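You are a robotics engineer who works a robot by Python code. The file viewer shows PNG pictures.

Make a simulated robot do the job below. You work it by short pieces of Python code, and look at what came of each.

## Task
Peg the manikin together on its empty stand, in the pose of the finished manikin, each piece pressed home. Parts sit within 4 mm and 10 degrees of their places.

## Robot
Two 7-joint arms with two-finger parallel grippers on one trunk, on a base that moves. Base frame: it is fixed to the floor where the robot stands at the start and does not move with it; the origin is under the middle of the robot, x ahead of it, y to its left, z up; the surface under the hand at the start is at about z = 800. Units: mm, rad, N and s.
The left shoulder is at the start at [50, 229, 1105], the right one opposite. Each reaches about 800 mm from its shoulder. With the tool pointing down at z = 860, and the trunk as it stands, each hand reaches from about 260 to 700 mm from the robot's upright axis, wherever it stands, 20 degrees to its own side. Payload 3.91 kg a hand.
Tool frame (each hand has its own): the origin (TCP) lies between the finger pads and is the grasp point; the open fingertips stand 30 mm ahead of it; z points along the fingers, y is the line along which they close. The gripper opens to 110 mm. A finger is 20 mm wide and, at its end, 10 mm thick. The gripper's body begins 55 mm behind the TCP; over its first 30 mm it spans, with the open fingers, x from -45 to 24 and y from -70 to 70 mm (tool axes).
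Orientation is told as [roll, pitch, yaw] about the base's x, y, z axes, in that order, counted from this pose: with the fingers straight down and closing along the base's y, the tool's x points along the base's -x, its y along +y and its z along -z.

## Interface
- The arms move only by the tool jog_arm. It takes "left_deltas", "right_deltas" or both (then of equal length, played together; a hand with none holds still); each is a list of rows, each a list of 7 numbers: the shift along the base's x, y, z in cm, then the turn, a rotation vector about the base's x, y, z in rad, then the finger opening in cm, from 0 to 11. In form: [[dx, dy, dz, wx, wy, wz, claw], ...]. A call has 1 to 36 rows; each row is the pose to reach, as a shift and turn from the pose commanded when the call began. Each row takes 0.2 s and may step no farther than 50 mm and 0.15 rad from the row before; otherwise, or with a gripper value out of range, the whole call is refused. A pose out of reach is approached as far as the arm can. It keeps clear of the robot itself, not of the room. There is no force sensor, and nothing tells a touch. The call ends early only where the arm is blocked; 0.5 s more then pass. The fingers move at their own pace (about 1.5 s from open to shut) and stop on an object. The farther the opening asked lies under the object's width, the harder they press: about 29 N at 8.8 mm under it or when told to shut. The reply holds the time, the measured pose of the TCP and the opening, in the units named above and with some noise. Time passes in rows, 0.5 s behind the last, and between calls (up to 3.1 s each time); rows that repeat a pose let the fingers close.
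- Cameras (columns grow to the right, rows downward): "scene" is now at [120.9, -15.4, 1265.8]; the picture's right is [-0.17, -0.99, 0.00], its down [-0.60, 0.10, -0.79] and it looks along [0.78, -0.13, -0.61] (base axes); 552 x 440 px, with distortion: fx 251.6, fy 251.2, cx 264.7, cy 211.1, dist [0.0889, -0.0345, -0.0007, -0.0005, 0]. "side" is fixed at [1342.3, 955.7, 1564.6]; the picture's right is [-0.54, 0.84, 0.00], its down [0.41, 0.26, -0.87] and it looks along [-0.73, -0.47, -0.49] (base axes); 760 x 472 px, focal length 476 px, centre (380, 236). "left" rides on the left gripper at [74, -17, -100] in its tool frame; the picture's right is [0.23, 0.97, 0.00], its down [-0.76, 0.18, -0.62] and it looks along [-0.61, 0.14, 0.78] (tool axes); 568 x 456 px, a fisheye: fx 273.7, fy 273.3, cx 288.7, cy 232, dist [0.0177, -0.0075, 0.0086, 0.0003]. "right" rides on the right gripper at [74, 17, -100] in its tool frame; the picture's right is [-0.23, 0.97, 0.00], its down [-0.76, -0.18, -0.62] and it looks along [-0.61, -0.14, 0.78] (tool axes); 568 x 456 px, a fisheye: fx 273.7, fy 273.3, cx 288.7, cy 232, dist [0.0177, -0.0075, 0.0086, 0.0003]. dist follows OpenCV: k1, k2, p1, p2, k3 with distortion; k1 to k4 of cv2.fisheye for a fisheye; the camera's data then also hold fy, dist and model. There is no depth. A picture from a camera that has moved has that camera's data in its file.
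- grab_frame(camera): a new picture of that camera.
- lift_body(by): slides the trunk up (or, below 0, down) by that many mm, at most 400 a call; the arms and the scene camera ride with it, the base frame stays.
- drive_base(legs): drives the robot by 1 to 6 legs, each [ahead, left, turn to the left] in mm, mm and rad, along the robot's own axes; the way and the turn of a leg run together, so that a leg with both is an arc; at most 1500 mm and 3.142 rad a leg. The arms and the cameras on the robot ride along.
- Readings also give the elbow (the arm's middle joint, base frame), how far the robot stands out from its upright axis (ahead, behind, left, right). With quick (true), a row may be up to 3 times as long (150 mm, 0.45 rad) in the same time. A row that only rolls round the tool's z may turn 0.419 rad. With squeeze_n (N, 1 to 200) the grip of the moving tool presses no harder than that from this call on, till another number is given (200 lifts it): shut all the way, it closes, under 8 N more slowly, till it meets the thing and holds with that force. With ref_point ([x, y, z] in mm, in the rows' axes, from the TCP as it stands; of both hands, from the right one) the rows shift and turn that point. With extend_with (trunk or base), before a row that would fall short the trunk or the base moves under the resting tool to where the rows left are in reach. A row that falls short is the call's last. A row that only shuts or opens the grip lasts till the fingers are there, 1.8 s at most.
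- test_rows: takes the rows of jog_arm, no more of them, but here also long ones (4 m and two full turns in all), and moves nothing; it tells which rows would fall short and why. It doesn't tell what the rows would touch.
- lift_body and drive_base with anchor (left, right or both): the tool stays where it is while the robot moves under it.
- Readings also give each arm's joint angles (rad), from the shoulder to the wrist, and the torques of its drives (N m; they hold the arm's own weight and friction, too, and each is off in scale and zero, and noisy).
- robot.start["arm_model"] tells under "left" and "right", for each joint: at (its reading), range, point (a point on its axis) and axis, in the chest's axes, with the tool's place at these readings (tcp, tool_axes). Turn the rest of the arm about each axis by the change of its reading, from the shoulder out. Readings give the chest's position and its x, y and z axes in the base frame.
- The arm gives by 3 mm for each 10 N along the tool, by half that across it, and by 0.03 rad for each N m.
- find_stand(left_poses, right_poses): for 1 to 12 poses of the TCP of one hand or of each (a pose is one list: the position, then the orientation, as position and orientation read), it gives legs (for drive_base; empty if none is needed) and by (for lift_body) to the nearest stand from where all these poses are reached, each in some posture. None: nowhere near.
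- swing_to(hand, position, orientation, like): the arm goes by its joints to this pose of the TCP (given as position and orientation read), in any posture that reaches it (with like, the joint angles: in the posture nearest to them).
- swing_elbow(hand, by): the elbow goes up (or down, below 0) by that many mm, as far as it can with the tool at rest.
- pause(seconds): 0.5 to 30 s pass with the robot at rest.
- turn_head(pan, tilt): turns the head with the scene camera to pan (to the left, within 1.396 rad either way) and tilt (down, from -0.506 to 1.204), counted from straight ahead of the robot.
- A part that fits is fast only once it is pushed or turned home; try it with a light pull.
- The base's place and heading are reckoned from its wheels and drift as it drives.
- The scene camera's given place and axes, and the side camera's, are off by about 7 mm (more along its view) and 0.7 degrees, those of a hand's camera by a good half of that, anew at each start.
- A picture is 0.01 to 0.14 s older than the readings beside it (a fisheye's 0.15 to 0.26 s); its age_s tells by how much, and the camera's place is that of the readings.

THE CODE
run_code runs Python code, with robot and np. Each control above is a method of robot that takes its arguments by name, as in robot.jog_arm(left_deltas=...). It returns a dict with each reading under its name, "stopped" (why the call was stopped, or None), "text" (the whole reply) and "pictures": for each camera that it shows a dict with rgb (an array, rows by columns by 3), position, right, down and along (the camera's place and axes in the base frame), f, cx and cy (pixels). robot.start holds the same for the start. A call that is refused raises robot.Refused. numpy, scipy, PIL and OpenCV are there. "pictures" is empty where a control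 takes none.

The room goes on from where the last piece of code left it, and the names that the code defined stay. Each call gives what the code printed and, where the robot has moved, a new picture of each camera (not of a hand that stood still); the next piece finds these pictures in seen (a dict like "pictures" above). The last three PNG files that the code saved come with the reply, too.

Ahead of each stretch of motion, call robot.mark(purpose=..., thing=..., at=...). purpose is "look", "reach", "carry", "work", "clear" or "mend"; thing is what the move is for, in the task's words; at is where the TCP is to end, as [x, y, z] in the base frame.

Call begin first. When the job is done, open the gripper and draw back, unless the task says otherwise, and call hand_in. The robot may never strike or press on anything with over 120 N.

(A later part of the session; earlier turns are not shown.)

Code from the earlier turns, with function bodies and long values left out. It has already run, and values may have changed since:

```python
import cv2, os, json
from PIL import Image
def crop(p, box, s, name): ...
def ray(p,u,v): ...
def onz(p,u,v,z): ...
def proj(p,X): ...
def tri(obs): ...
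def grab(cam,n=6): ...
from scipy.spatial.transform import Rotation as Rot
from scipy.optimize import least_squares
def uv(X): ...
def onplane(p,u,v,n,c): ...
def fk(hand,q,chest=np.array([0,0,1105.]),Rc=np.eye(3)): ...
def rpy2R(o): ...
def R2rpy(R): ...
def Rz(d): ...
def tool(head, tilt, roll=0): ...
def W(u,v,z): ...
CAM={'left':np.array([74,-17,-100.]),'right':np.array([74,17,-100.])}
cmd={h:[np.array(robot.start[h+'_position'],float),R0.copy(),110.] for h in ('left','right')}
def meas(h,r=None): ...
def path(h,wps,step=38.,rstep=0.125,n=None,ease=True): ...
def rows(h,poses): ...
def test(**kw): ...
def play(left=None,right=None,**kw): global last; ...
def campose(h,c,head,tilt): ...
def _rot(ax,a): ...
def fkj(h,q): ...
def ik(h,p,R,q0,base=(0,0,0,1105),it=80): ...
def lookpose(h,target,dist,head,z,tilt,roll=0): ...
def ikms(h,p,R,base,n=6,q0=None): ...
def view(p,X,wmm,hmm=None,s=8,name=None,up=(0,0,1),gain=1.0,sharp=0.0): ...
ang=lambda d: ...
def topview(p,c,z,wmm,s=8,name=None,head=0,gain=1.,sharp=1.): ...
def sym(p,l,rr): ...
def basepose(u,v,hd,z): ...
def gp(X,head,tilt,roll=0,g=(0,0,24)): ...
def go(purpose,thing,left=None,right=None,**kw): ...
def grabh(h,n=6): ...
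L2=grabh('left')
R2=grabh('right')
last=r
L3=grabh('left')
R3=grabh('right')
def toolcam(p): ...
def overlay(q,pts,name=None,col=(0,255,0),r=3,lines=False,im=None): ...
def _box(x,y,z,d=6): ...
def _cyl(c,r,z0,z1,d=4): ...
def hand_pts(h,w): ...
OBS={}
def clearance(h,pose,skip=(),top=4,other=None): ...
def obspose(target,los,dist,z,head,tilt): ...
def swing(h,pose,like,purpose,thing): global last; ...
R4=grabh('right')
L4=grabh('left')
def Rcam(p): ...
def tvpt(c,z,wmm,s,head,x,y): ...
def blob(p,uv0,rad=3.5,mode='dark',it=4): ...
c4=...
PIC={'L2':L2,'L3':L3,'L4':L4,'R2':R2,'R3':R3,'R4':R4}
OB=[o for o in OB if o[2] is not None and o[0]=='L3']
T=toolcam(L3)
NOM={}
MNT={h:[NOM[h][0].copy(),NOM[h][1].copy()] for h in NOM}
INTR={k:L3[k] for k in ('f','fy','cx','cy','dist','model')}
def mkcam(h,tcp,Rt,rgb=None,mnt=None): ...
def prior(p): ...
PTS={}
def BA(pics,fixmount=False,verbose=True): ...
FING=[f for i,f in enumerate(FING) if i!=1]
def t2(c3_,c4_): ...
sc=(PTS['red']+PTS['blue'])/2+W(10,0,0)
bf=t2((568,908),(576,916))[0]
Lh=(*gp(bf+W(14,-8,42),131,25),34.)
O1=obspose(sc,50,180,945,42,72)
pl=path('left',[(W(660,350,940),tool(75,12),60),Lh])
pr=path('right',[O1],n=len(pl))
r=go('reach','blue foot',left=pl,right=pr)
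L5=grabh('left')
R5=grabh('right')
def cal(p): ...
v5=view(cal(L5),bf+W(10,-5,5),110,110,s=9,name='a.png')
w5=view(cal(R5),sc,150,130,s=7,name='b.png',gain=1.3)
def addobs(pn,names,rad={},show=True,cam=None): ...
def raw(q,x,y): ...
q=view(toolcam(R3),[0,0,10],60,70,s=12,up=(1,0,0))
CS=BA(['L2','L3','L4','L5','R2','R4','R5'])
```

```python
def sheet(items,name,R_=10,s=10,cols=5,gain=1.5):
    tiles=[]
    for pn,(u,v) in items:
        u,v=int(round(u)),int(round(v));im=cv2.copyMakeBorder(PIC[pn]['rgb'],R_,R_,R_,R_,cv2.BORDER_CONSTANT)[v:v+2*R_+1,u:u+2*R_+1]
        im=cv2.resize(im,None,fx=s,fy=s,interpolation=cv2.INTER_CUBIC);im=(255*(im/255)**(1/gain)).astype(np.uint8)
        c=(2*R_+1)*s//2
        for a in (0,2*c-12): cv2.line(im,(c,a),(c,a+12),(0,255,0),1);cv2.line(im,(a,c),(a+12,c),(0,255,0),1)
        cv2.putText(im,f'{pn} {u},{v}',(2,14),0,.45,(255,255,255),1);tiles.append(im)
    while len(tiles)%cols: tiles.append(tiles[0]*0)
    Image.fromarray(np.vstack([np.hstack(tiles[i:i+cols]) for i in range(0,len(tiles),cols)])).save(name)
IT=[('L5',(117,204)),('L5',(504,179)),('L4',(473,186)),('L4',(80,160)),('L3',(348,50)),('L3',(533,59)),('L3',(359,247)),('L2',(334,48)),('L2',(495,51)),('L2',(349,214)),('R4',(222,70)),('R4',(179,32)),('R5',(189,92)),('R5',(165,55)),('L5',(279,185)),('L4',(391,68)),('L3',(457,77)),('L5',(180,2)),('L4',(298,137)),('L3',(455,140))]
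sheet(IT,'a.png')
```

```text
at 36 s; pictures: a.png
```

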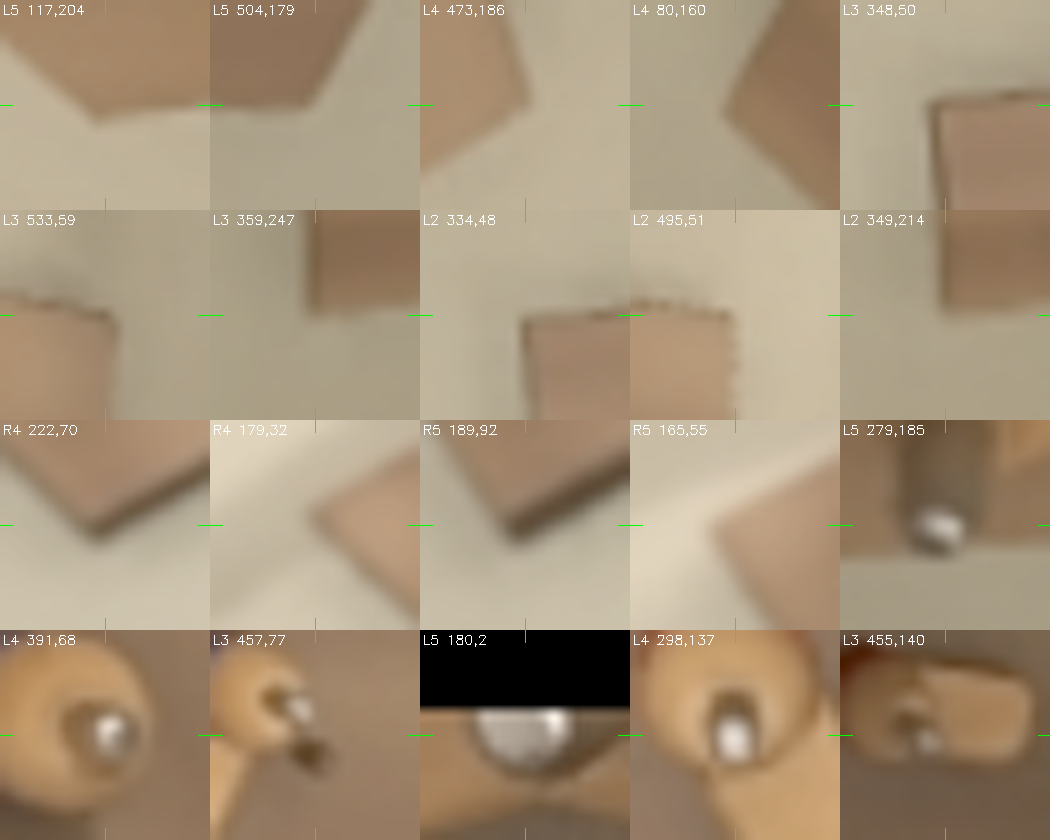

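```python
for pn,k,u_ in [('L5','cB',(116.1,206.0)),('L5','cA',(503.6,179.6)),('L4','cB',(473.8,185.7)),('L4','cC',(78.6,161.0)),('L3','cA',(347.1,49.8)),('L3','cB',(534.5,59.0)),('L3','cC',(358.7,247.4)),('L2','cA',(334.1,48.6)),('L2','cB',(495.0,50.7)),('L2','cC',(348.8,214.1)),('R4','cA',(221.2,70.0)),('R4','cB',(178,31.2)),('R5','cA',(187.8,91.6)),('R5','cB',(162.1,55.5)),('L5','fb',(278.4,185.8)),('L4','fb',(391.8,67.9)),('L3','fb',(455.6,74.5)),('L4','fr',(297.8,137.7)),('L3','fr',(453.3,140.7))]:
    OB.append((pn,k,np.array(u_)))
OB[:]=[o for o in OB if not (o[1][0]=='p' and o[1][1].isdigit())]
SAMEZ=[('cA','cB','cC'),('s1','s2','s3'),('k1','k2'),('red','blue'),('pegb','pegr'),('fb','fr')]
GAP=0.9
def BA(pics,verbose=True,nshow=99):
    global GAP
    obs=[o for o in OB if o[0] in pics]
    cnt={}
    for o in obs: cnt[o[1]]=cnt.get(o[1],0)+1
    names=[k for k in cnt if cnt[k]>=2];obs=[o for o in obs if o[1] in names]
    pr={n:prior(PIC[n]) for n in pics}
    for k in names:
        if k not in PTS: PTS[k]=tri([(mkcam(PIC[o[0]]['hand'],*pr[o[0]]),*o[2]) for o in obs if o[1]==k])[0]
    by={n:([names.index(o[1]) for o in obs if o[0]==n],np.array([o[2] for o in obs if o[0]==n])) for n in pics}
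    gz=[[names.index(k) for k in g if k in names] for g in SAMEZ]
    def unpack(x):
        m={h:[NOM[h][0]+x[6*i:6*i+3],NOM[h][1]@Rot.from_rotvec(x[6*i+3:6*i+6]/100).as_matrix()] for i,h in enumerate(('left','right'))}
        cs={n:mkcam(PIC[n]['hand'],pr[n][0]+x[12+6*i:15+6*i],Rot.from_rotvec(x[15+6*i:18+6*i]/100).as_matrix()@pr[n][1],PIC[n]['rgb'],m) for i,n in enumerate(pics)}
        return m,cs,x[12+6*len(pics):-1].reshape(-1,3)
    fx=lambda Xt,g: Xt+np.array([0,np.sign(Xt[1])*g,0])
    def f(x):
        m,cs,X=unpack(x);res=[]
        for n in pics:
            if len(by[n][0]): res.append(((proj(cs[n],X[by[n][0]])-by[n][1])/.35).ravel())
        for h,Xt,u_ in FING: res.append((proj(mkcam(h,np.zeros(3),np.eye(3),None,m),fx(Xt,x[-1]))[0]-u_)/.7)
        for g in gz:
            if len(g)>1: res.append((X[g,2]-X[g,2].mean())/.15)
        res.append((x[:12].reshape(-1,6)/[4,4,4,.7,.7,.7]).ravel())
        res.append((x[12:12+6*len(pics)].reshape(-1,6)/[.55,.55,.55,.12,.12,.12]).ravel())
        return np.concatenate(res)
    s=least_squares(f,np.r_[np.zeros(12+6*len(pics)),np.ravel([PTS[k] for k in names]),GAP],loss='soft_l1',f_scale=2.)
    m,cs,X=unpack(s.x);MNT.update(m);GAP=s.x[-1]
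    for k,v in zip(names,X): PTS[k]=v
    sd=np.sqrt(np.diag(np.linalg.inv(s.jac.T@s.jac)))
    if verbose:
        print('mount',np.round(s.x[:12],2).tolist(),'sd',np.round(sd[:12],2).tolist(),'gap',round(GAP,2))
        for i,n in list(enumerate(pics))[-nshow:]:
            e=np.linalg.norm(proj(cs[n],X[by[n][0]])-by[n][1],axis=1) if len(by[n][0]) else np.zeros(1)
            print(n,np.round(s.x[12+6*i:18+6*i],2).tolist(),'px',round(e.mean(),2),round(e.max(),2))
        print('fing',[np.round(proj(mkcam(h,np.zeros(3),np.eye(3)),fx(Xt,GAP))[0]-u_,1).tolist() for h,Xt,u_ in FING])
    return cs
CS=BA(['L2','L3','L4','L5','R2','R4','R5'])
for k,v in PTS.items():
    if not(k[0]=='p' and k[1].isdigit()): print(k,uv(v),end='; ')
ZB=PTS['cA'][2]
def ring(c,r,z,n=40):
    a=np.linspace(0,2*np.pi,n+1);return np.c_[c[0]+r*np.cos(a),c[1]+r*np.sin(a),np.full(n+1,z)]
def footmodel(c,z,hd):
    rc=lambda zz: np.array([[8,8,zz],[35,8,zz],[35,-8,zz],[8,-8,zz]])@Rz(hd).T+[c[0],c[1],z]
    return [ring(c,2.5,z+27),ring(c,2.5,z+19),ring(c,9.5,z+10),rc(0),rc(8)]
def draw(q,lines,name=None,col=(0,255,0),im=None):
    im=q['rgb'].copy() if im is None else im
    for l in lines: overlay(q,l,lines=True,im=im,col=col)
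    if name: Image.fromarray(im).save(name)
    return im
ims=[draw(view(CS[n],PTS['fb']+W(10,-5,-15),55,65,s=10,gain=1.6),footmodel(PTS['fb'],ZB,-49)) for n in ('L5','L4')]
Image.fromarray(np.hstack(ims)).save('a.png')
```

```text
mount [-5.28, 5.14, 0.18, 0.43, 0.48, -0.54, 2.33, 0.23, -2.82, -0.4, -0.96, 0.05] sd [0.5, 0.33, 0.62, 0.2, 0.19, 0.14, 1.18, 0.66, 1.74, 0.25, 0.33, 0.31] gap 1.23
L2 [0.65, -0.19, 0.32, -0.0, -0.17, 0.01] px 0.24 0.47
L3 [-0.16, 0.09, -0.14, 0.03, 0.02, 0.23] px 0.21 0.39
L4 [-0.42, -0.82, -0.02, -0.15, 0.02, -0.02] px 0.16 0.44
L5 [0.22, 0.51, -0.44, -0.05, 0.0, -0.13] px 0.2 0.31
R2 [0.02, -0.13, -0.06, -0.03, 0.01, -0.02] px 0.08 0.12
R4 [-0.32, 0.31, 0.05, 0.02, 0.02, 0.07] px 0.16 0.48
R5 [0.07, 0.13, 0.26, 0.01, -0.01, -0.03] px 0.16 0.32
fing [[0.2, -0.4], [0.0, -0.9], [-0.6, 1.2], [0.7, -0.4], [0.2, 0.2], [0.1, 1.5], [0.4, 0.1]]
k1 [729.8 312.6 821.5]; k2 [835.4 416.9 821.5]; s1 [652.6 549.4 818.1]; s2 [623.6 277.2 818. ]; w [629.2 508.4 825.5]; red [584.4  22.9 812.4]; blue [585.4 -61.4 812.3]; s3 [578.3 285.2 818.1]; pegb [597.2 -39.5 820.1]; pegr [596.7   1.  820.1]; cB [567.6 568.9 806.5]; cA [559.8 209.2 806.4]; cC [937.6 199.6 806.4]; fb [601.7 369.1 835.1]; fr [711.8 370.  835.1];
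at 36 s; pictures: a.png
```

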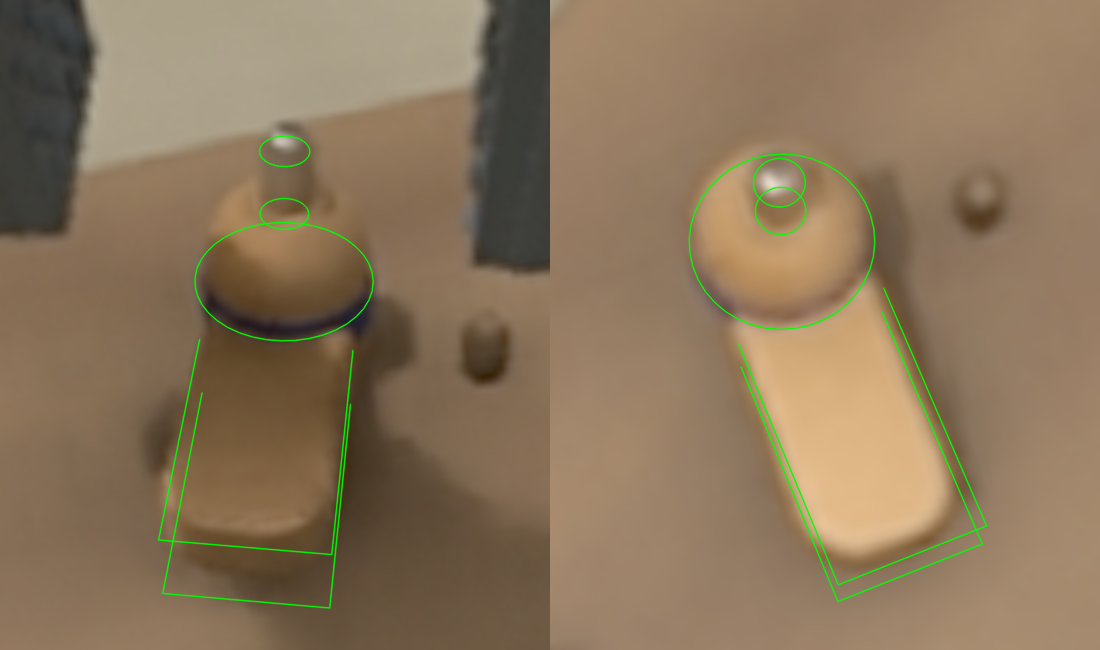

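```python
FB=PTS['fb'].copy();FR=PTS['fr'].copy()
for n,(u_,v_,r_,top) in dict(rshin=(900,240,11,897),bthigh=(901,305,13,880),bshin=(902,372,11,897),rthigh=(904,437,13,880),chest=(905,510,28,888),chestb=(905,472,8,875),chestr=(905,548,8,875),
    rua=(829,463,8,830),ruae=(831,510,7,852),k2=(835,417,9,822),pelvis=(826,365,28,845),pelpeg=(826,365,3,866),bua=(825,292,8,830),buae=(825,266,7,878),head=(760,508,16,851),bfore=(758,425,9,863),rfore=(755,255,9,863),k1=(730,313,9,822),
    rhand=(685,318,8,842),bhand=(614,453,8,842),waist=(629,508,14,826),s1=(653,549,7,818),s2=(624,277,7,818),s3=(578,285,7,818),rfoot=(712,370,9,835),cup=(803,88,48,862)).items():
    OBS[n]=_cyl(W(u_,v_,0),r_,806,top,3)
PEGB=PTS['pegb'].copy();PEGR=PTS['pegr'].copy();ZS=PTS['red'][2]
sc=(PEGB+PEGR)/2;sc[2]=ZS
FRONT=ang(PEGR-PEGB)+90;print(FRONT,ang(PTS['red']-PTS['blue'])+90)
OBS['rod']=_cyl(sc,3,812,977,2);OBS['stand']=_cyl(sc,64,800,812)
def corr(h,now,des,w):
    """command that takes the hand from its true pose now to the wanted pose"""
    return (des[0]+cmd[h][0]-now[0],cmd[h][1]@now[1].T@des[1],w)
def hvec(d): return np.array([np.cos(np.radians(d)),np.sin(np.radians(d)),0])
def toegrip(c,z,hd):
    R=tool(hd+180,25);X=np.array([c[0],c[1],z])+hvec(hd)*5.6+[0,0,1.3+20*np.sin(np.radians(25))]
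    return X-R@np.array([-10,0,30.]),R
now=(CS['L5']['tcp'],CS['L5']['Rt']);print(now[0]-cmd['left'][0])
G=toegrip(FB,ZB,-49.3);print(clearance('left',(*G,26)))
g=corr('left',now,G,26)
pl=path('left',[(g[0]+[0,0,14],g[1],26),g],step=16)
r=go('reach','blue foot',left=pl+[(g[0],g[1],5)])
L6=grabh('left');PIC['L6']=L6
q=view(cal(L6),FB+W(10,-5,-15),60,65,s=10,gain=1.6);draw(q,footmodel(FB,ZB,-49.3),'a.png');
print(L6['Rt'].T@(L6['position']-L6['tcp']),prior(L6)[0]-G[0])
```

```text
159.7 159.7
[-2.1  1.4 -0.7]
[(1.7, 'fingers', 'board level'), (30.0, 'cam', 'rfore'), (40.7, 'body', 'rhand'), (45.7, 'fingers', 'rhand')]
left at [712.8 107.2 839. ] err [-1.1  0.4 -0.9] rot [-0.19, 0.04, 0.11] w 14.9 chest z 1150.8 t 37.8
[ 72.8 -17.7 -99.1] [ 0.8 -0.2 -0.3]
at 38 s; pictures: scene, left, side, a.png
```

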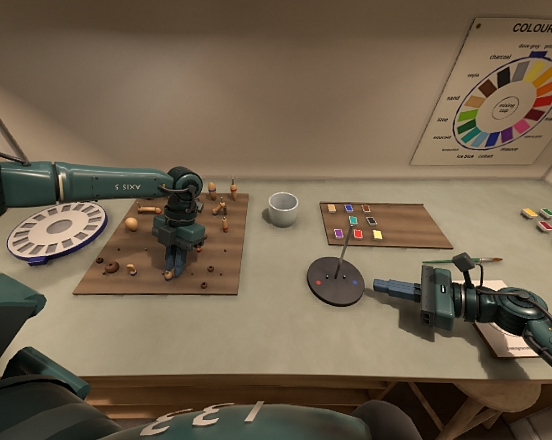

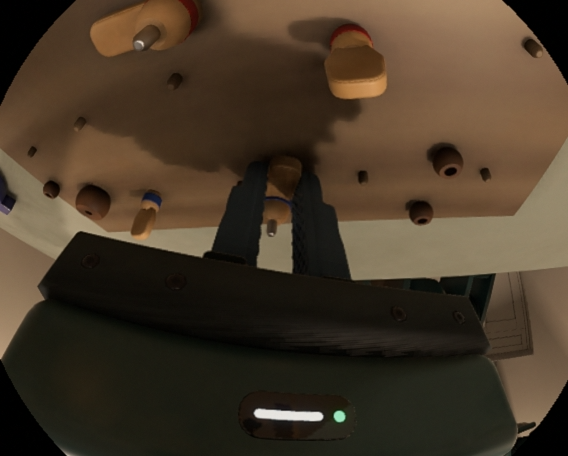

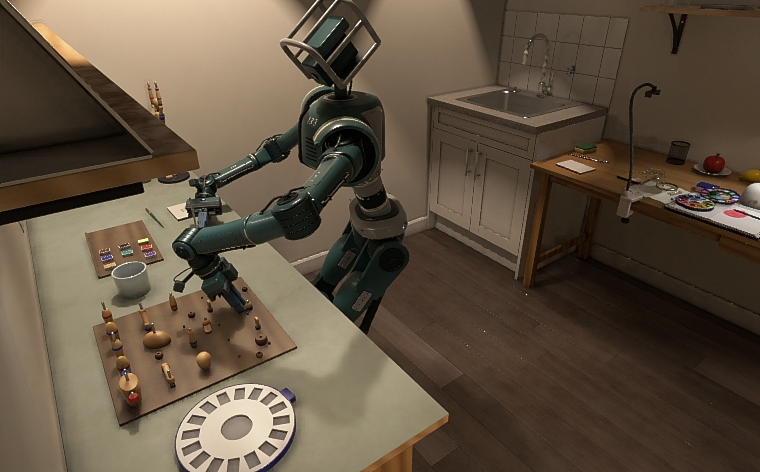

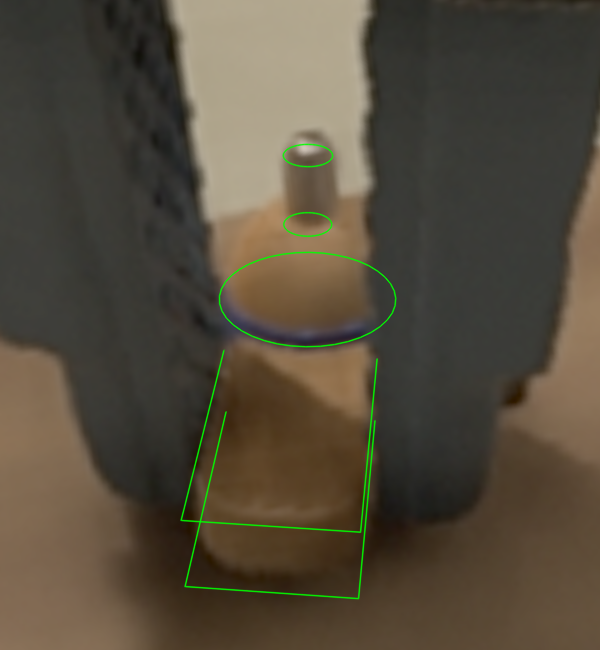

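```python
def pnp(p,obs,verbose=True,sig=.35):
    """obs: list of (3d point, pixel); returns the camera with its pose refined"""
    h=p['hand'];t0,R_=prior(p);X=np.array([o[0] for o in obs]);u_=np.array([o[1] for o in obs])
    mk=lambda x: mkcam(h,t0+x[:3],Rot.from_rotvec(x[3:]/100).as_matrix()@R_,p['rgb'])
    f=lambda x: np.r_[((proj(mk(x),X)-u_)/sig).ravel(),x/[.6,.6,.6,.12,.12,.12]]
    s=least_squares(f,np.zeros(6),loss='soft_l1',f_scale=1.5);c=mk(s.x)
    if verbose: print('pnp',s.x.round(2).tolist(),np.linalg.norm(proj(c,X)-u_,axis=1).round(1))
    return c
addobs('L6',['s2','s3','w','s1'])
C6=pnp(L6,[(PTS[o[1]],o[2]) for o in OB if o[0]=='L6'])
print('peg px',proj(C6,FB),raw(q,309,141))
def inhand(c,X,hd): return c['Rt'].T@(np.array(X)-c['tcp']), c['Rt'].T@Rz(hd)
def holdpose(IH,X,hd):
    R=Rz(hd)@IH[1].T;return np.array(X)-R@IH[0],R
IH=inhand(C6,[FB[0],FB[1],ZB],-49.3);print(IH[0])
H=holdpose(IH,[PEGB[0],PEGB[1],828],FRONT)
print(clearance('left',(*H,15),other=cmd['right']),clearance('left',(H[0]-[0,0,16],H[1],20),other=cmd['right'],top=5))
now=(C6['tcp'],C6['Rt'])
hv=corr('left',now,H,5)
c0=cmd['left']
def chk(h,pl,skip=(),other=None,w=None):
    o=[]
    for i,(p,R,w_) in enumerate(pl):
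        c=[x for x in clearance(h,(p,R,w if w else w_),skip,top=8,other=other) if x[2]!='board level'][0];o.append((c[0],i,c[1],c[2]))
    return sorted(o)[:4]
pl=path('left',[(c0[0]+[0,0,30],c0[1],5),(W(575,250,920),tool(75,25),5),(W(530,60,905),tool(-5,25),5),(hv[0]+W(-12,0,14),hv[1],5),hv])
print(len(pl),chk('left',pl,other=cmd['right'],w=15),test(left=pl))
```

```text
s2 [ 1.8 -0.8]; s3 [ 1.4 -0.7]; w [-0.9 -1.4]; s1 [-1.3 -1.2]; pnp [-0.88, 1.04, -0.16, 0.1, -0.02, 0.16] [0.3 0.2 0.4 0.4]
peg px [[271.1 234. ]] [270.6 234.5]
[-10.5   0.5  40.5]
[(3.0, 'fingers', 'rod'), (5.4, 'body', 'rod'), (16.9, 'fingers', 'stand'), (22.9, 'fingers', 'board level')] [(0.9, 'fingers', 'stand'), (2.2, 'fingers', 'rod'), (5.4, 'body', 'rod'), (6.9, 'fingers', 'board level'), (19.7, 'fingers', 'other hand')]
28 [(2.1, 27, 'body', 'rod'), (9.5, 26, 'fingers', 'rod'), (14.8, 25, 'fingers', 'rod'), (23.2, 24, 'fingers', 'rod')] every row is in reach
at 38 s; pictures: scene, side
```

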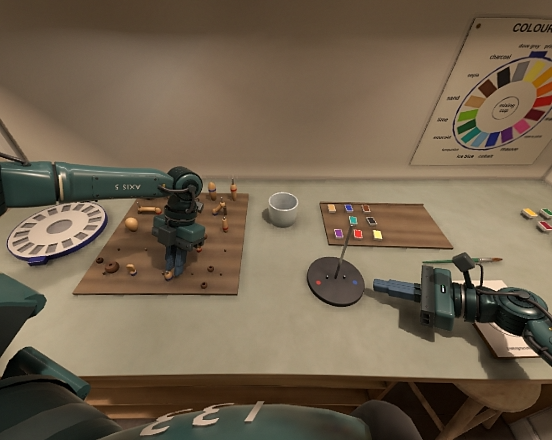

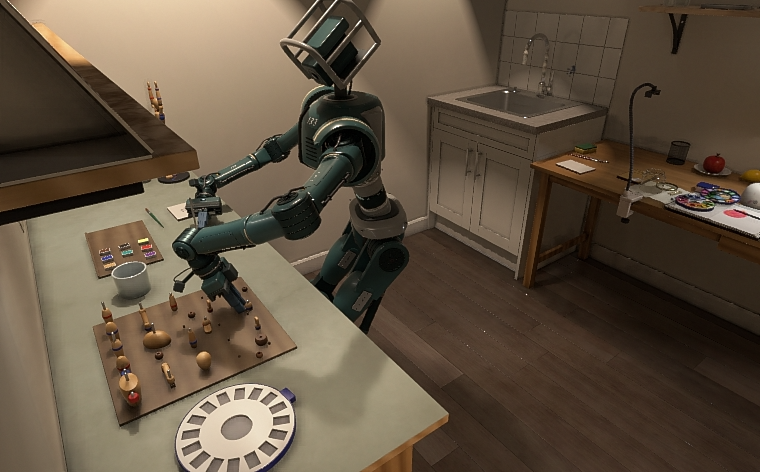

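```python
cmd['left'][0]=C6['tcp'].copy();cmd['left'][1]=C6['Rt'].copy();c0=cmd['left']
hv=(H[0]+W(-5,0,16),H[1],5)
pl=path('left',[(c0[0]+[0,0,30],c0[1],5),(W(575,250,920),tool(75,25),5),(W(535,50,915),tool(-10,25),5),hv])
print(len(pl),chk('left',pl,other=cmd['right'],w=15))
r=go('carry','blue foot',left=pl)
def both():
    return grabh('left'),grabh('right')
L7,R7=both();PIC['L7']=L7;PIC['R7']=R7
def held(c,IH): return c['tcp']+c['Rt']@IH[0], ang(c['Rt']@IH[1][:,0])
cl=cal(L7);X,hd=held(cl,IH);print(X-PEGB,hd)
v7=view(cl,sc+W(0,-8,22),110,85,s=10,gain=1.6);draw(v7,footmodel(X,X[2],hd)+[ring(PEGB,2.5,ZS),ring(PEGR,2.5,ZS)],'a.png')
w7=view(cal(R7),sc+W(0,-10,28),70,85,s=10,gain=1.4);draw(w7,footmodel(X,X[2],hd)+[ring(PEGB,2.5,ZS),ring(PEGR,2.5,ZS)],'b.png');
```

```text
28 [(7.6, 27, 'fingers', 'rod'), (11.2, 26, 'fingers', 'rod'), (18.4, 25, 'fingers', 'rod'), (40.4, 24, 'fingers', 'rod')]
left at [ 515.7 -243.   878.1] err [ 2.1 -2.7  1.8] rot [0.04, -0.08, -0.4] w 14.9 chest z 1148.2 t 44.1
[-3.1 -0.7 25.1] 159.3
at 44 s; pictures: scene, left, side, a.png, b.png
```

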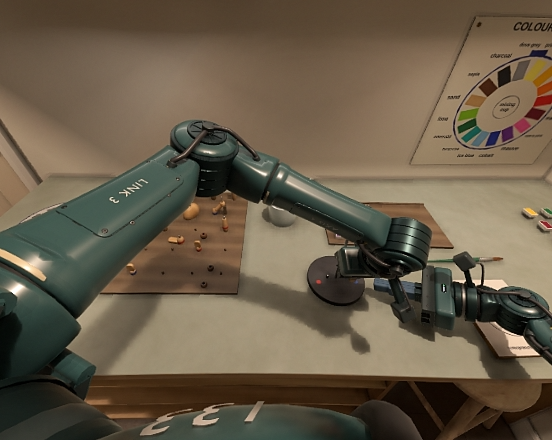

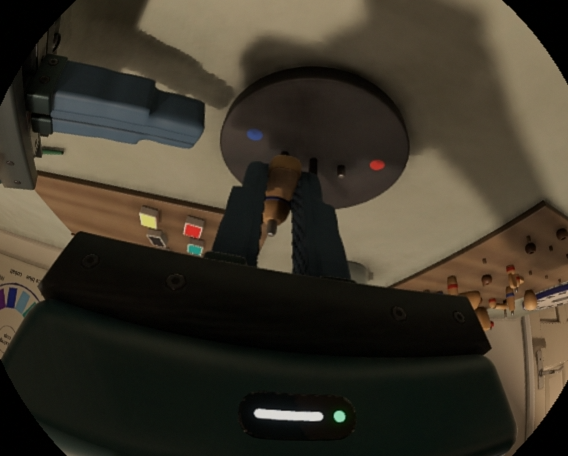

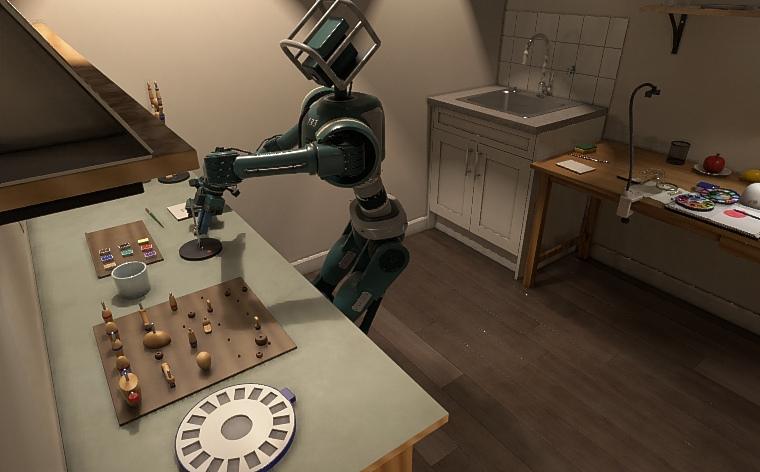

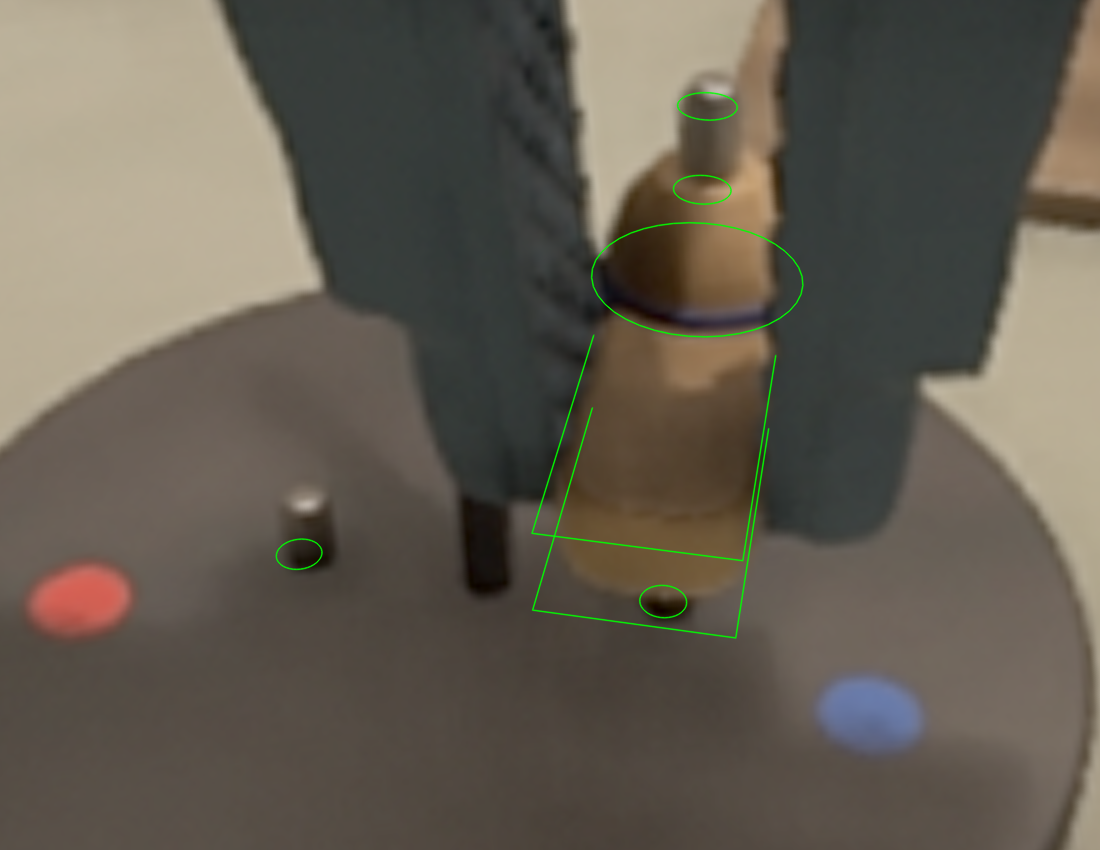

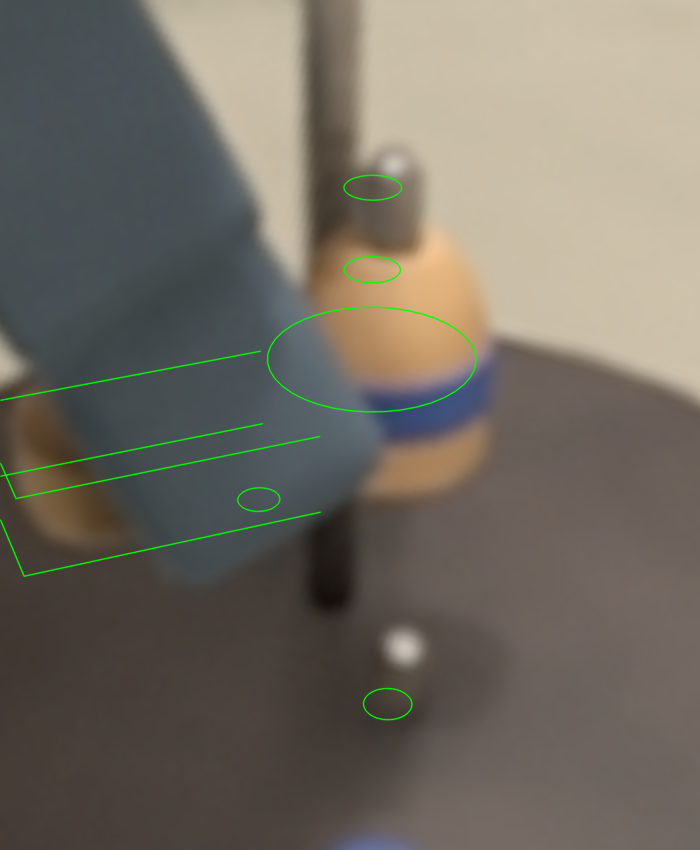

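```python
addobs('L7',['red','blue']);addobs('R7',['red'])
for pn,k,q_,c in (('L7','pegr',v7,(306,499)),('L7','rodb',v7,(487,581)),('R7','rodb',w7,(330,598)),('R5','rodb',w5,(530,452)),('R7','pegb',w7,(404,648)),('L7','hf7',v7,(712,86)),('R7','hf7',w7,(393,163))):
    OB.append((pn,k,raw(q_,*c)))
OB.append(('L6','fb',raw(q,309,141)))
for pn,k,u0 in (('L7','cA',None),):
    print('cA in L7',proj(cal(L7),PTS['cA']))
SAMEZ[3]=('red','blue','rodb')
CS=BA(['L2','L3','L4','L5','L6','L7','R2','R4','R5','R7'])
for k in ('red','blue','rodb','pegb','pegr','hf7','fb','fr','cA'): print(k,uv(PTS[k]).round(2).tolist(),end='; ')
def vview(c,X,wmm=44,z0=-12,z1=48,s=12,gain=1.4,sharp=.6,ticks=True):
    """picture of the upright plane through X that faces the camera; X is at column wmm*s/2, row z1*s"""
    X=np.array(X,float);a=X-c['position'];a[2]=0;a/=np.linalg.norm(a);n=np.array([a[1],-a[0],0])
    w=int(wmm*s);h=int((z1-z0)*s);uu,vv=np.meshgrid((np.arange(w)-w/2)/s,z1-np.arange(h)/s)
    m=proj(c,X+uu.reshape(-1,1)*n+vv.reshape(-1,1)*np.array([0,0,1.])).astype(np.float32).reshape(h,w,2)
    src=c['rgb'].astype(np.float32);src=src+sharp*(src-cv2.GaussianBlur(src,(0,0),1.2))
    im=cv2.remap(src,m[...,0],m[...,1],cv2.INTER_CUBIC);im=np.clip(255*(np.clip(im,0,255)/255)**(1/gain),0,255).astype(np.uint8)
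    clean=im.copy()
    if ticks:
        for y in range(0,h,24): cv2.line(im,(w//2,y),(w//2,y+5),(0,255,0),1)
        y0=int(z1*s);cv2.line(im,(0,y0),(25,y0),(0,255,0),1);cv2.line(im,(w-25,y0),(w,y0),(0,255,0),1)
    return dict(im=im,clean=clean,n=n,a=a,X=X,s=s,w=w,z1=z1,cam=c,position=c['position'],right=n,down=np.array([0,0,-1.]),along=a,f=float(np.linalg.norm((X-c['position'])[:2])*s),cx=w/2,cy=float((z1+X[2]-c['position'][2])*s),rgb=im)
def pair(cl,cr,X,name='a.png',**kw):
    global VL,VR
    VL=vview(cl,X,**kw);VR=vview(cr,X,**kw)
    Image.fromarray(np.hstack([VL['im'],VR['im']])).save(name)
    print('views: centre columns',VL['w']/2,VL['w']*1.5,'row',VL['z1']*VL['s'],'sight',ang(VL['a']),ang(VR['a']))
def offs(partL,pegL,partR,pegR):
    d=np.linalg.solve(np.array([VL['n'][:2],VR['n'][:2]]),[(partL-pegL)/VL['s'],(partR-pegR)/VR['s']]);return np.r_[d,0]
PEGB=PTS['pegb'].copy();PEGR=PTS['pegr'].copy();ZS=PTS['red'][2]
pair(CS['L7'],CS['R7'],PEGB,z0=-14,z1=62)
```

```text
red [-2.5  0.4]; blue [-1.1  0.2]; red [-4.5 10.6]; cA in L7 [[546.7 204. ]]
mount [-5.02, 5.2, 0.09, 0.29, 0.43, -0.58, 1.21, 0.05, -1.32, -0.18, -0.96, 0.1] sd [0.44, 0.31, 0.53, 0.19, 0.18, 0.13, 0.82, 0.59, 1.25, 0.2, 0.29, 0.28] gap 1.28
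L2 [0.64, -0.22, 0.34, 0.0, -0.18, -0.02] px 0.27 0.51
L3 [-0.1, -0.09, -0.06, 0.04, 0.01, 0.18] px 0.24 0.43
L4 [-0.14, -1.32, -0.04, -0.19, 0.0, -0.05] px 0.17 0.4
L5 [0.62, 0.04, -0.5, -0.12, 0.01, -0.17] px 0.21 0.39
L6 [-0.62, 0.49, -0.35, 0.06, -0.02, 0.07] px 0.19 0.23
L7 [-0.23, 0.67, 0.36, -0.01, 0.01, 0.04] px 0.33 0.77
R2 [0.02, -0.23, -0.12, -0.05, 0.02, -0.03] px 0.15 0.16
R4 [-0.2, -0.08, -0.0, 0.01, 0.01, 0.08] px 0.23 0.64
R5 [0.23, -0.27, 0.33, 0.02, -0.01, 0.02] px 0.23 0.58
R7 [-0.13, 0.82, 0.04, 0.03, -0.01, -0.04] px 3.2 11.64
fing [[0.2, -0.5], [-0.1, -1.0], [-0.6, 1.1], [0.7, -0.4], [0.1, 0.1], [0.1, 1.4], [0.1, 0.1]]
red [584.68, 22.26, 812.3]; blue [585.79, -61.58, 812.24]; rodb [597.35, -19.57, 812.18]; pegb [597.73, -39.93, 820.1]; pegr [597.12, 0.38, 820.12]; hf7 [595.99, -40.76, 873.64]; fb [602.41, 368.72, 835.38]; fr [712.42, 369.6, 835.36]; cA [560.43, 208.86, 806.51]; views: centre columns 264.0 792.0 row 744 sight -15.2 46.4
at 44 s; pictures: a.png
```

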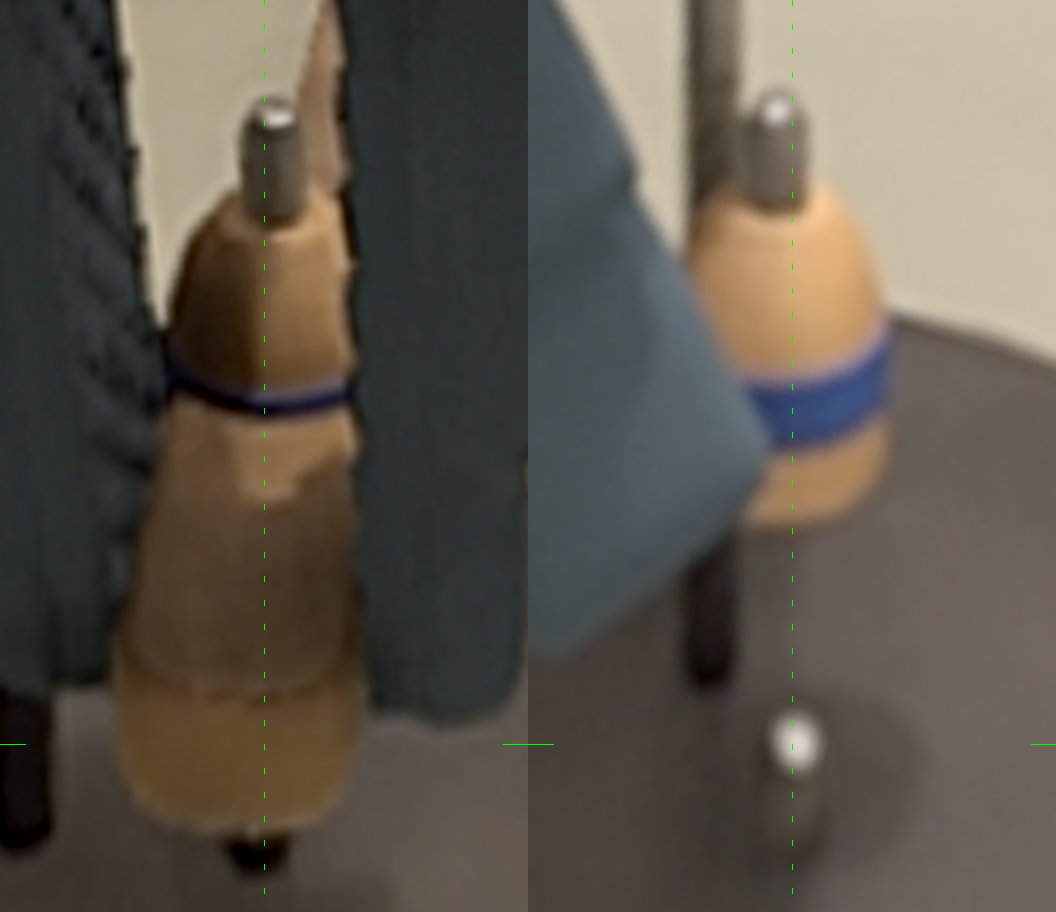

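```python
OB[:]=[o for o in OB if not(o[0]=='R7' and o[1]=='red')]
d=offs(274,259.5,776,796);print(d)
def rel(h,dp,w=None,dyaw=0,about=None):
    p,R,w0=cmd[h];q=p+np.array(dp,float)
    if dyaw:
        R=Rz(dyaw)@R
        if about is not None: q=q+(Rz(dyaw)-np.eye(3))@(-np.array(about))
    return (q,R,w0 if w is None else w)
print(held(CS['L7'],IH))
r=go('carry','blue foot',left=path('left',[rel('left',-d+[0,0,-17.5])],step=12))
L8,R8=both();PIC['L8']=L8;PIC['R8']=R8
def reloc(p,ref,names,verbose=False):
    ob=[]
    for k in names:
        u0=proj(ref or cal(p),PTS[k])[0];D=np.linalg.norm(PTS[k]-p['position'])
        u1=blob(p,u0,(8 if k in('red','blue') else 3)*273.7/D,k if k in('red','blue') else 'bright',it=6)
        if u1 is not None: ob.append((PTS[k],u1))
    return pnp(p,ob)
cl=reloc(L8,None,['red','blue']);cr=reloc(R8,CS['R7'],['pegb'])
pair(cl,cr,PEGB,z0=-14,z1=42);print(held(cl,IH)[0]-PEGB)
```

```text
[-2.8 -0.5  0. ]
(array([ 540. , -250.9,  845.6]), 159.3)
left at [ 518.5 -241.5  861.1] err [ 2.1 -1.7  2.3] rot [-0.15, -0.01, -0.22] w 14.9 chest z 1148.2 t 45.1
pnp [-0.09, -0.35, 1.03, 0.0, -0.01, -0.0] [0.2 0.3]
pnp [-1.2, 0.26, -0.45, -0.01, 0.02, 0.02] [0.2]
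views: centre columns 264.0 792.0 row 504 sight -15.5 46.3
[-0.5  1.   9.4]
at 45 s; pictures: scene, left, side, a.png
```

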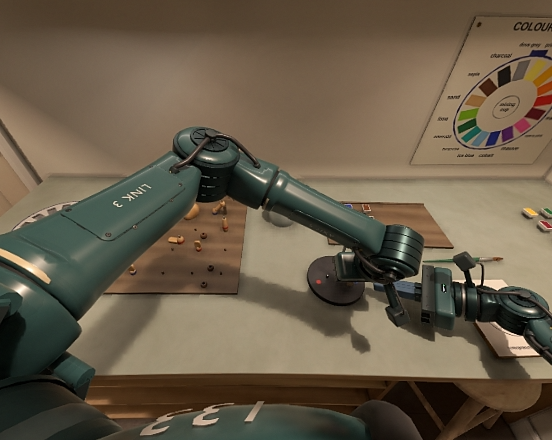

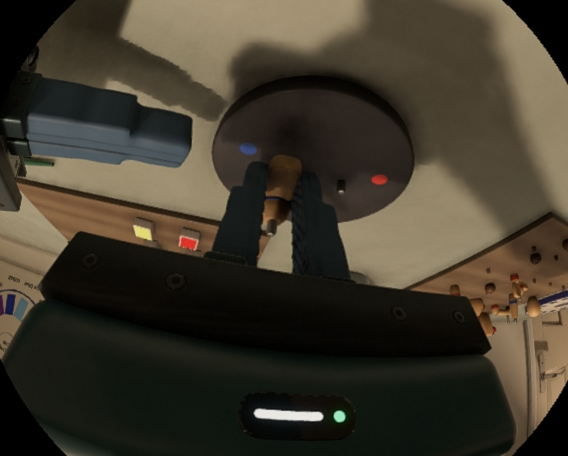

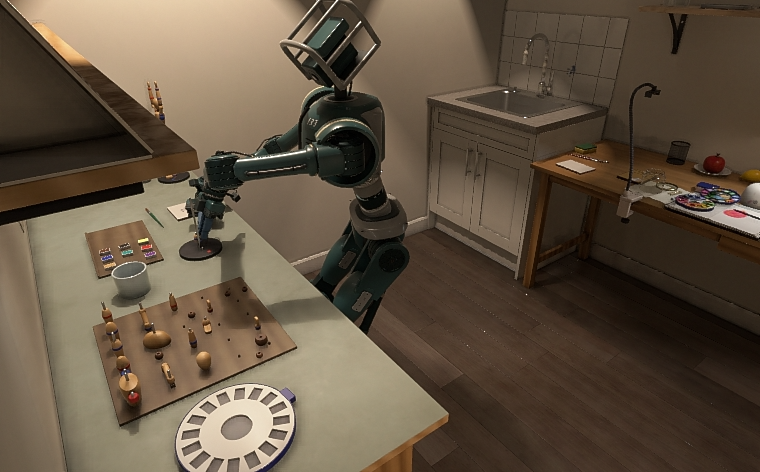

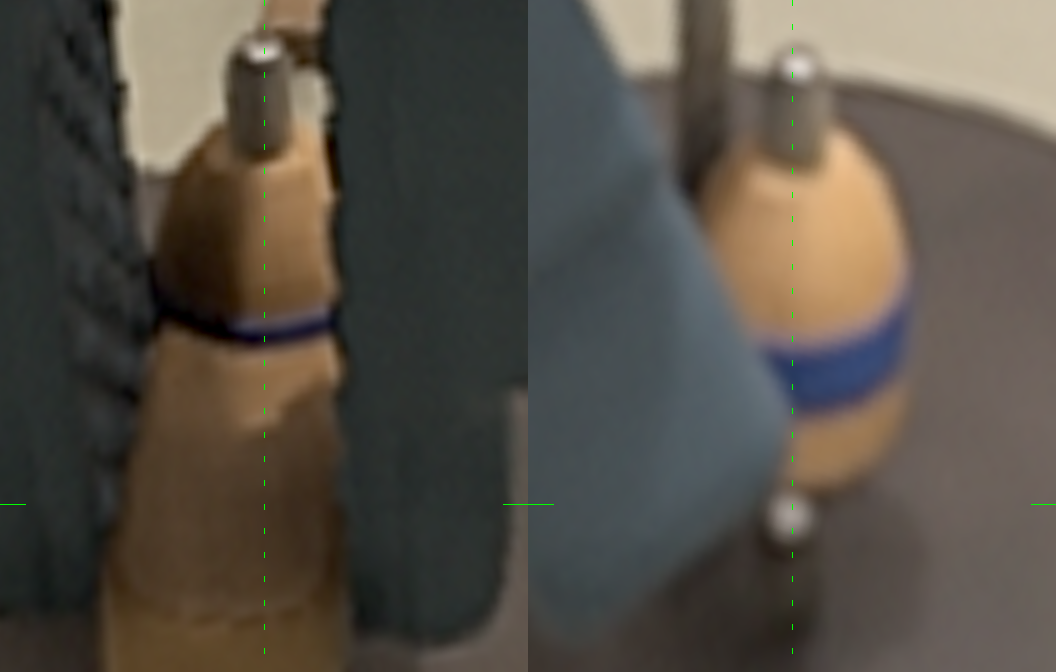

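```python
d=offs(259.5,260.5,798,789.5);print(d)
a=rel('left',-d+[0,0,-6]);b=rel('left',-d+[0,0,-11.3])
tq0=last['left_joint torques']
r=go('work','blue foot',left=[a,rel('left',-d+[0,0,-9]),b])
print(tq0,r['left_joint torques'])
L9,R9=both()
cl=reloc(L9,None,['red','blue']);cr=dict(cr,rgb=R9['rgb'])
pair(cl,cr,PEGB,z0=-20,z1=36);print(held(cl,IH)[0]-PEGB)
```

```text
[ 0.8 -0.1  0. ]
left at [ 516.9 -241.1  849.2] err [ 1.4 -1.5  1.7] rot [-0.07, -0.1, -0.17] w 14.9 chest z 1148.2 t 46.2
[15.02, 1.06, 6.03, -0.74, -0.49, 0.13, 0.05] [13.44, -0.74, 6.29, -0.85, -0.04, -0.13, 0.01]
pnp [1.6, 0.28, 0.9, -0.01, -0.01, 0.02] [0.1 0.3]
views: centre columns 264.0 792.0 row 432 sight -15.8 46.3
[ 0.2  1.5 -2.9]
at 46 s; pictures: scene, left, side, a.png
```

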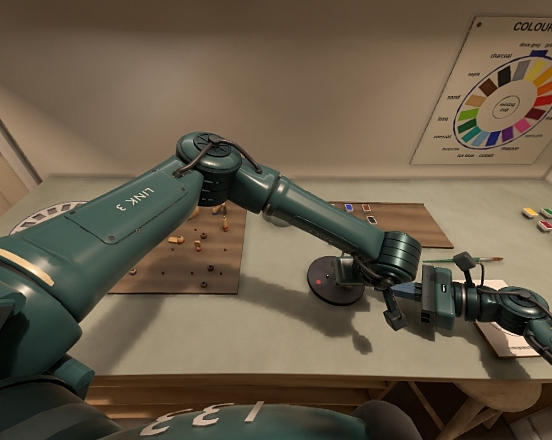

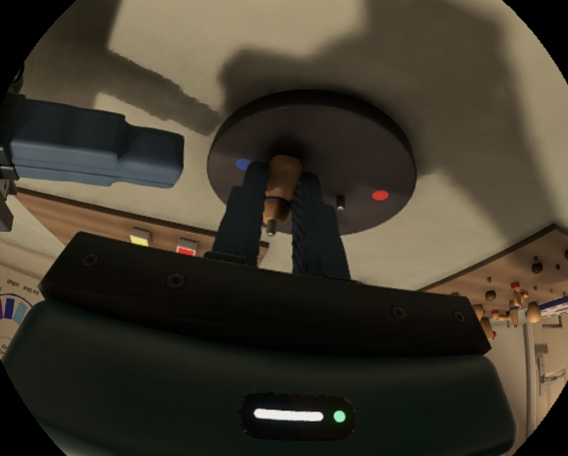

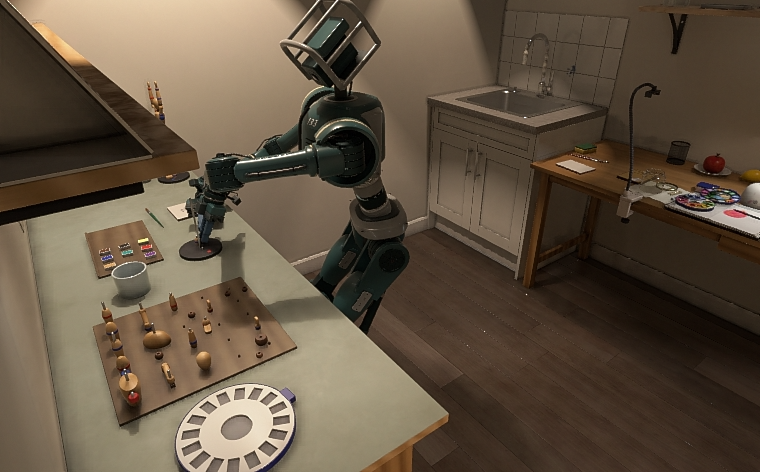

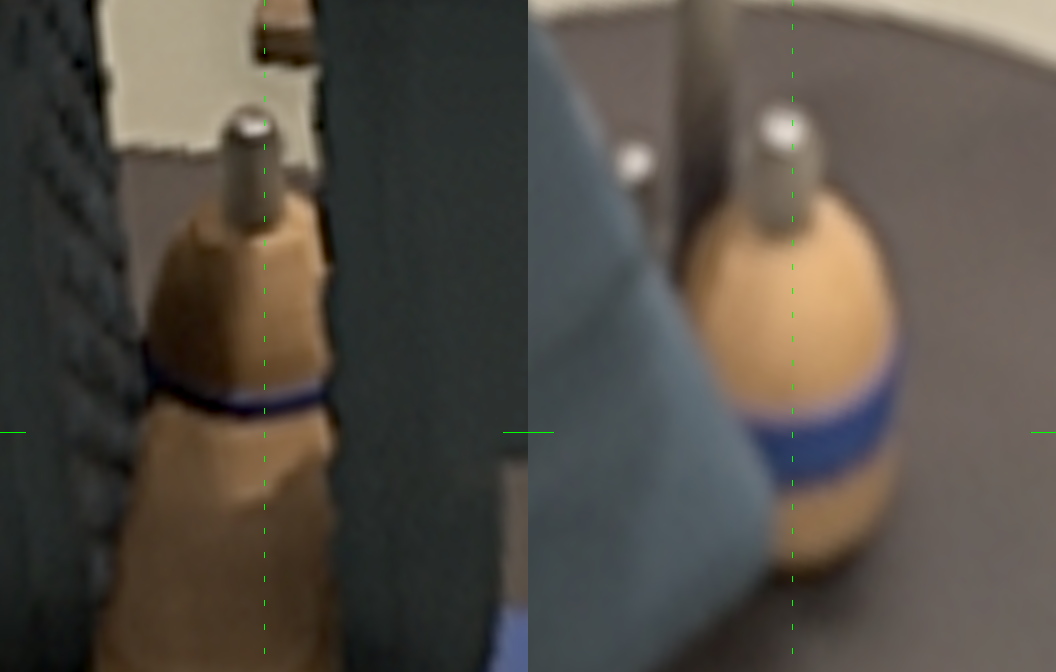

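```python
def shift(c,img0,img1,X,wmm=16,z0=-6,z1=6):
    """sideways and upward shift (mm) of what is round X, between two pictures of a resting camera"""
    A=vview(dict(c,rgb=img0),X,wmm,z0,z1,s=6,ticks=False,sharp=0)['clean'].astype(np.float32)
    B=vview(dict(c,rgb=img1),X,wmm+16,z0-14,z1+14,s=6,ticks=False,sharp=0)['clean'].astype(np.float32)
    m=cv2.matchTemplate(B,A,cv2.TM_CCOEFF_NORMED);_,v,_,(x,y)=cv2.minMaxLoc(m)
    sub=lambda a,b,c_: .5*(a-c_)/(a-2*b+c_)
    fx=x+(sub(*m[y,x-1:x+2]) if 0<x<m.shape[1]-1 else 0);fy=y+(sub(*m[y-1:y+2,x]) if 0<y<m.shape[0]-1 else 0)
    return round(float((fx-48)/6),2),round(float(-(fy-84)/6),2),round(float(v),2)
fw=hvec(FRONT+180)
seat=rel('left',[0,0,-4.3])
r=go('work','blue foot',left=[rel('left',[0,0,-3]),rel('left',fw*.4+[0,0,-6]),rel('left',fw*.9+[0,0,-8.5])])
print(r['left_joint torques'])
L10,R10=both()
top=PEGB+[0,0,20]
print('foot',shift(cr,R9['rgb'],R10['rgb'],top,14,-6,8),'red peg',shift(cr,R9['rgb'],R10['rgb'],PEGR,8,-4,4))
cl=reloc(L10,None,['red']);cr=dict(cr,rgb=R10['rgb'])
pair(cl,cr,PEGB,z0=-20,z1=36);print(held(cl,IH)[0]-PEGB)
```

```text
left at [ 517.8 -242.1  843.5] err [ 1.4 -2.1  4.5] rot [-0.03, -0.42, -0.15] w 14.9 chest z 1148.3 t 47.0
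[10.52, -1.01, 4.92, -0.94, 0.04, -0.76, 0.17]
foot (0.72, -6.14, 0.98) red peg (0.39, -0.26, 0.96)
pnp [0.37, 0.27, 0.78, 0.02, -0.01, -0.0] [0.2]
views: centre columns 264.0 792.0 row 432 sight -15.4 46.3
[-0.5  1.  -8.3]
at 47 s; pictures: scene, left, side, a.png
```

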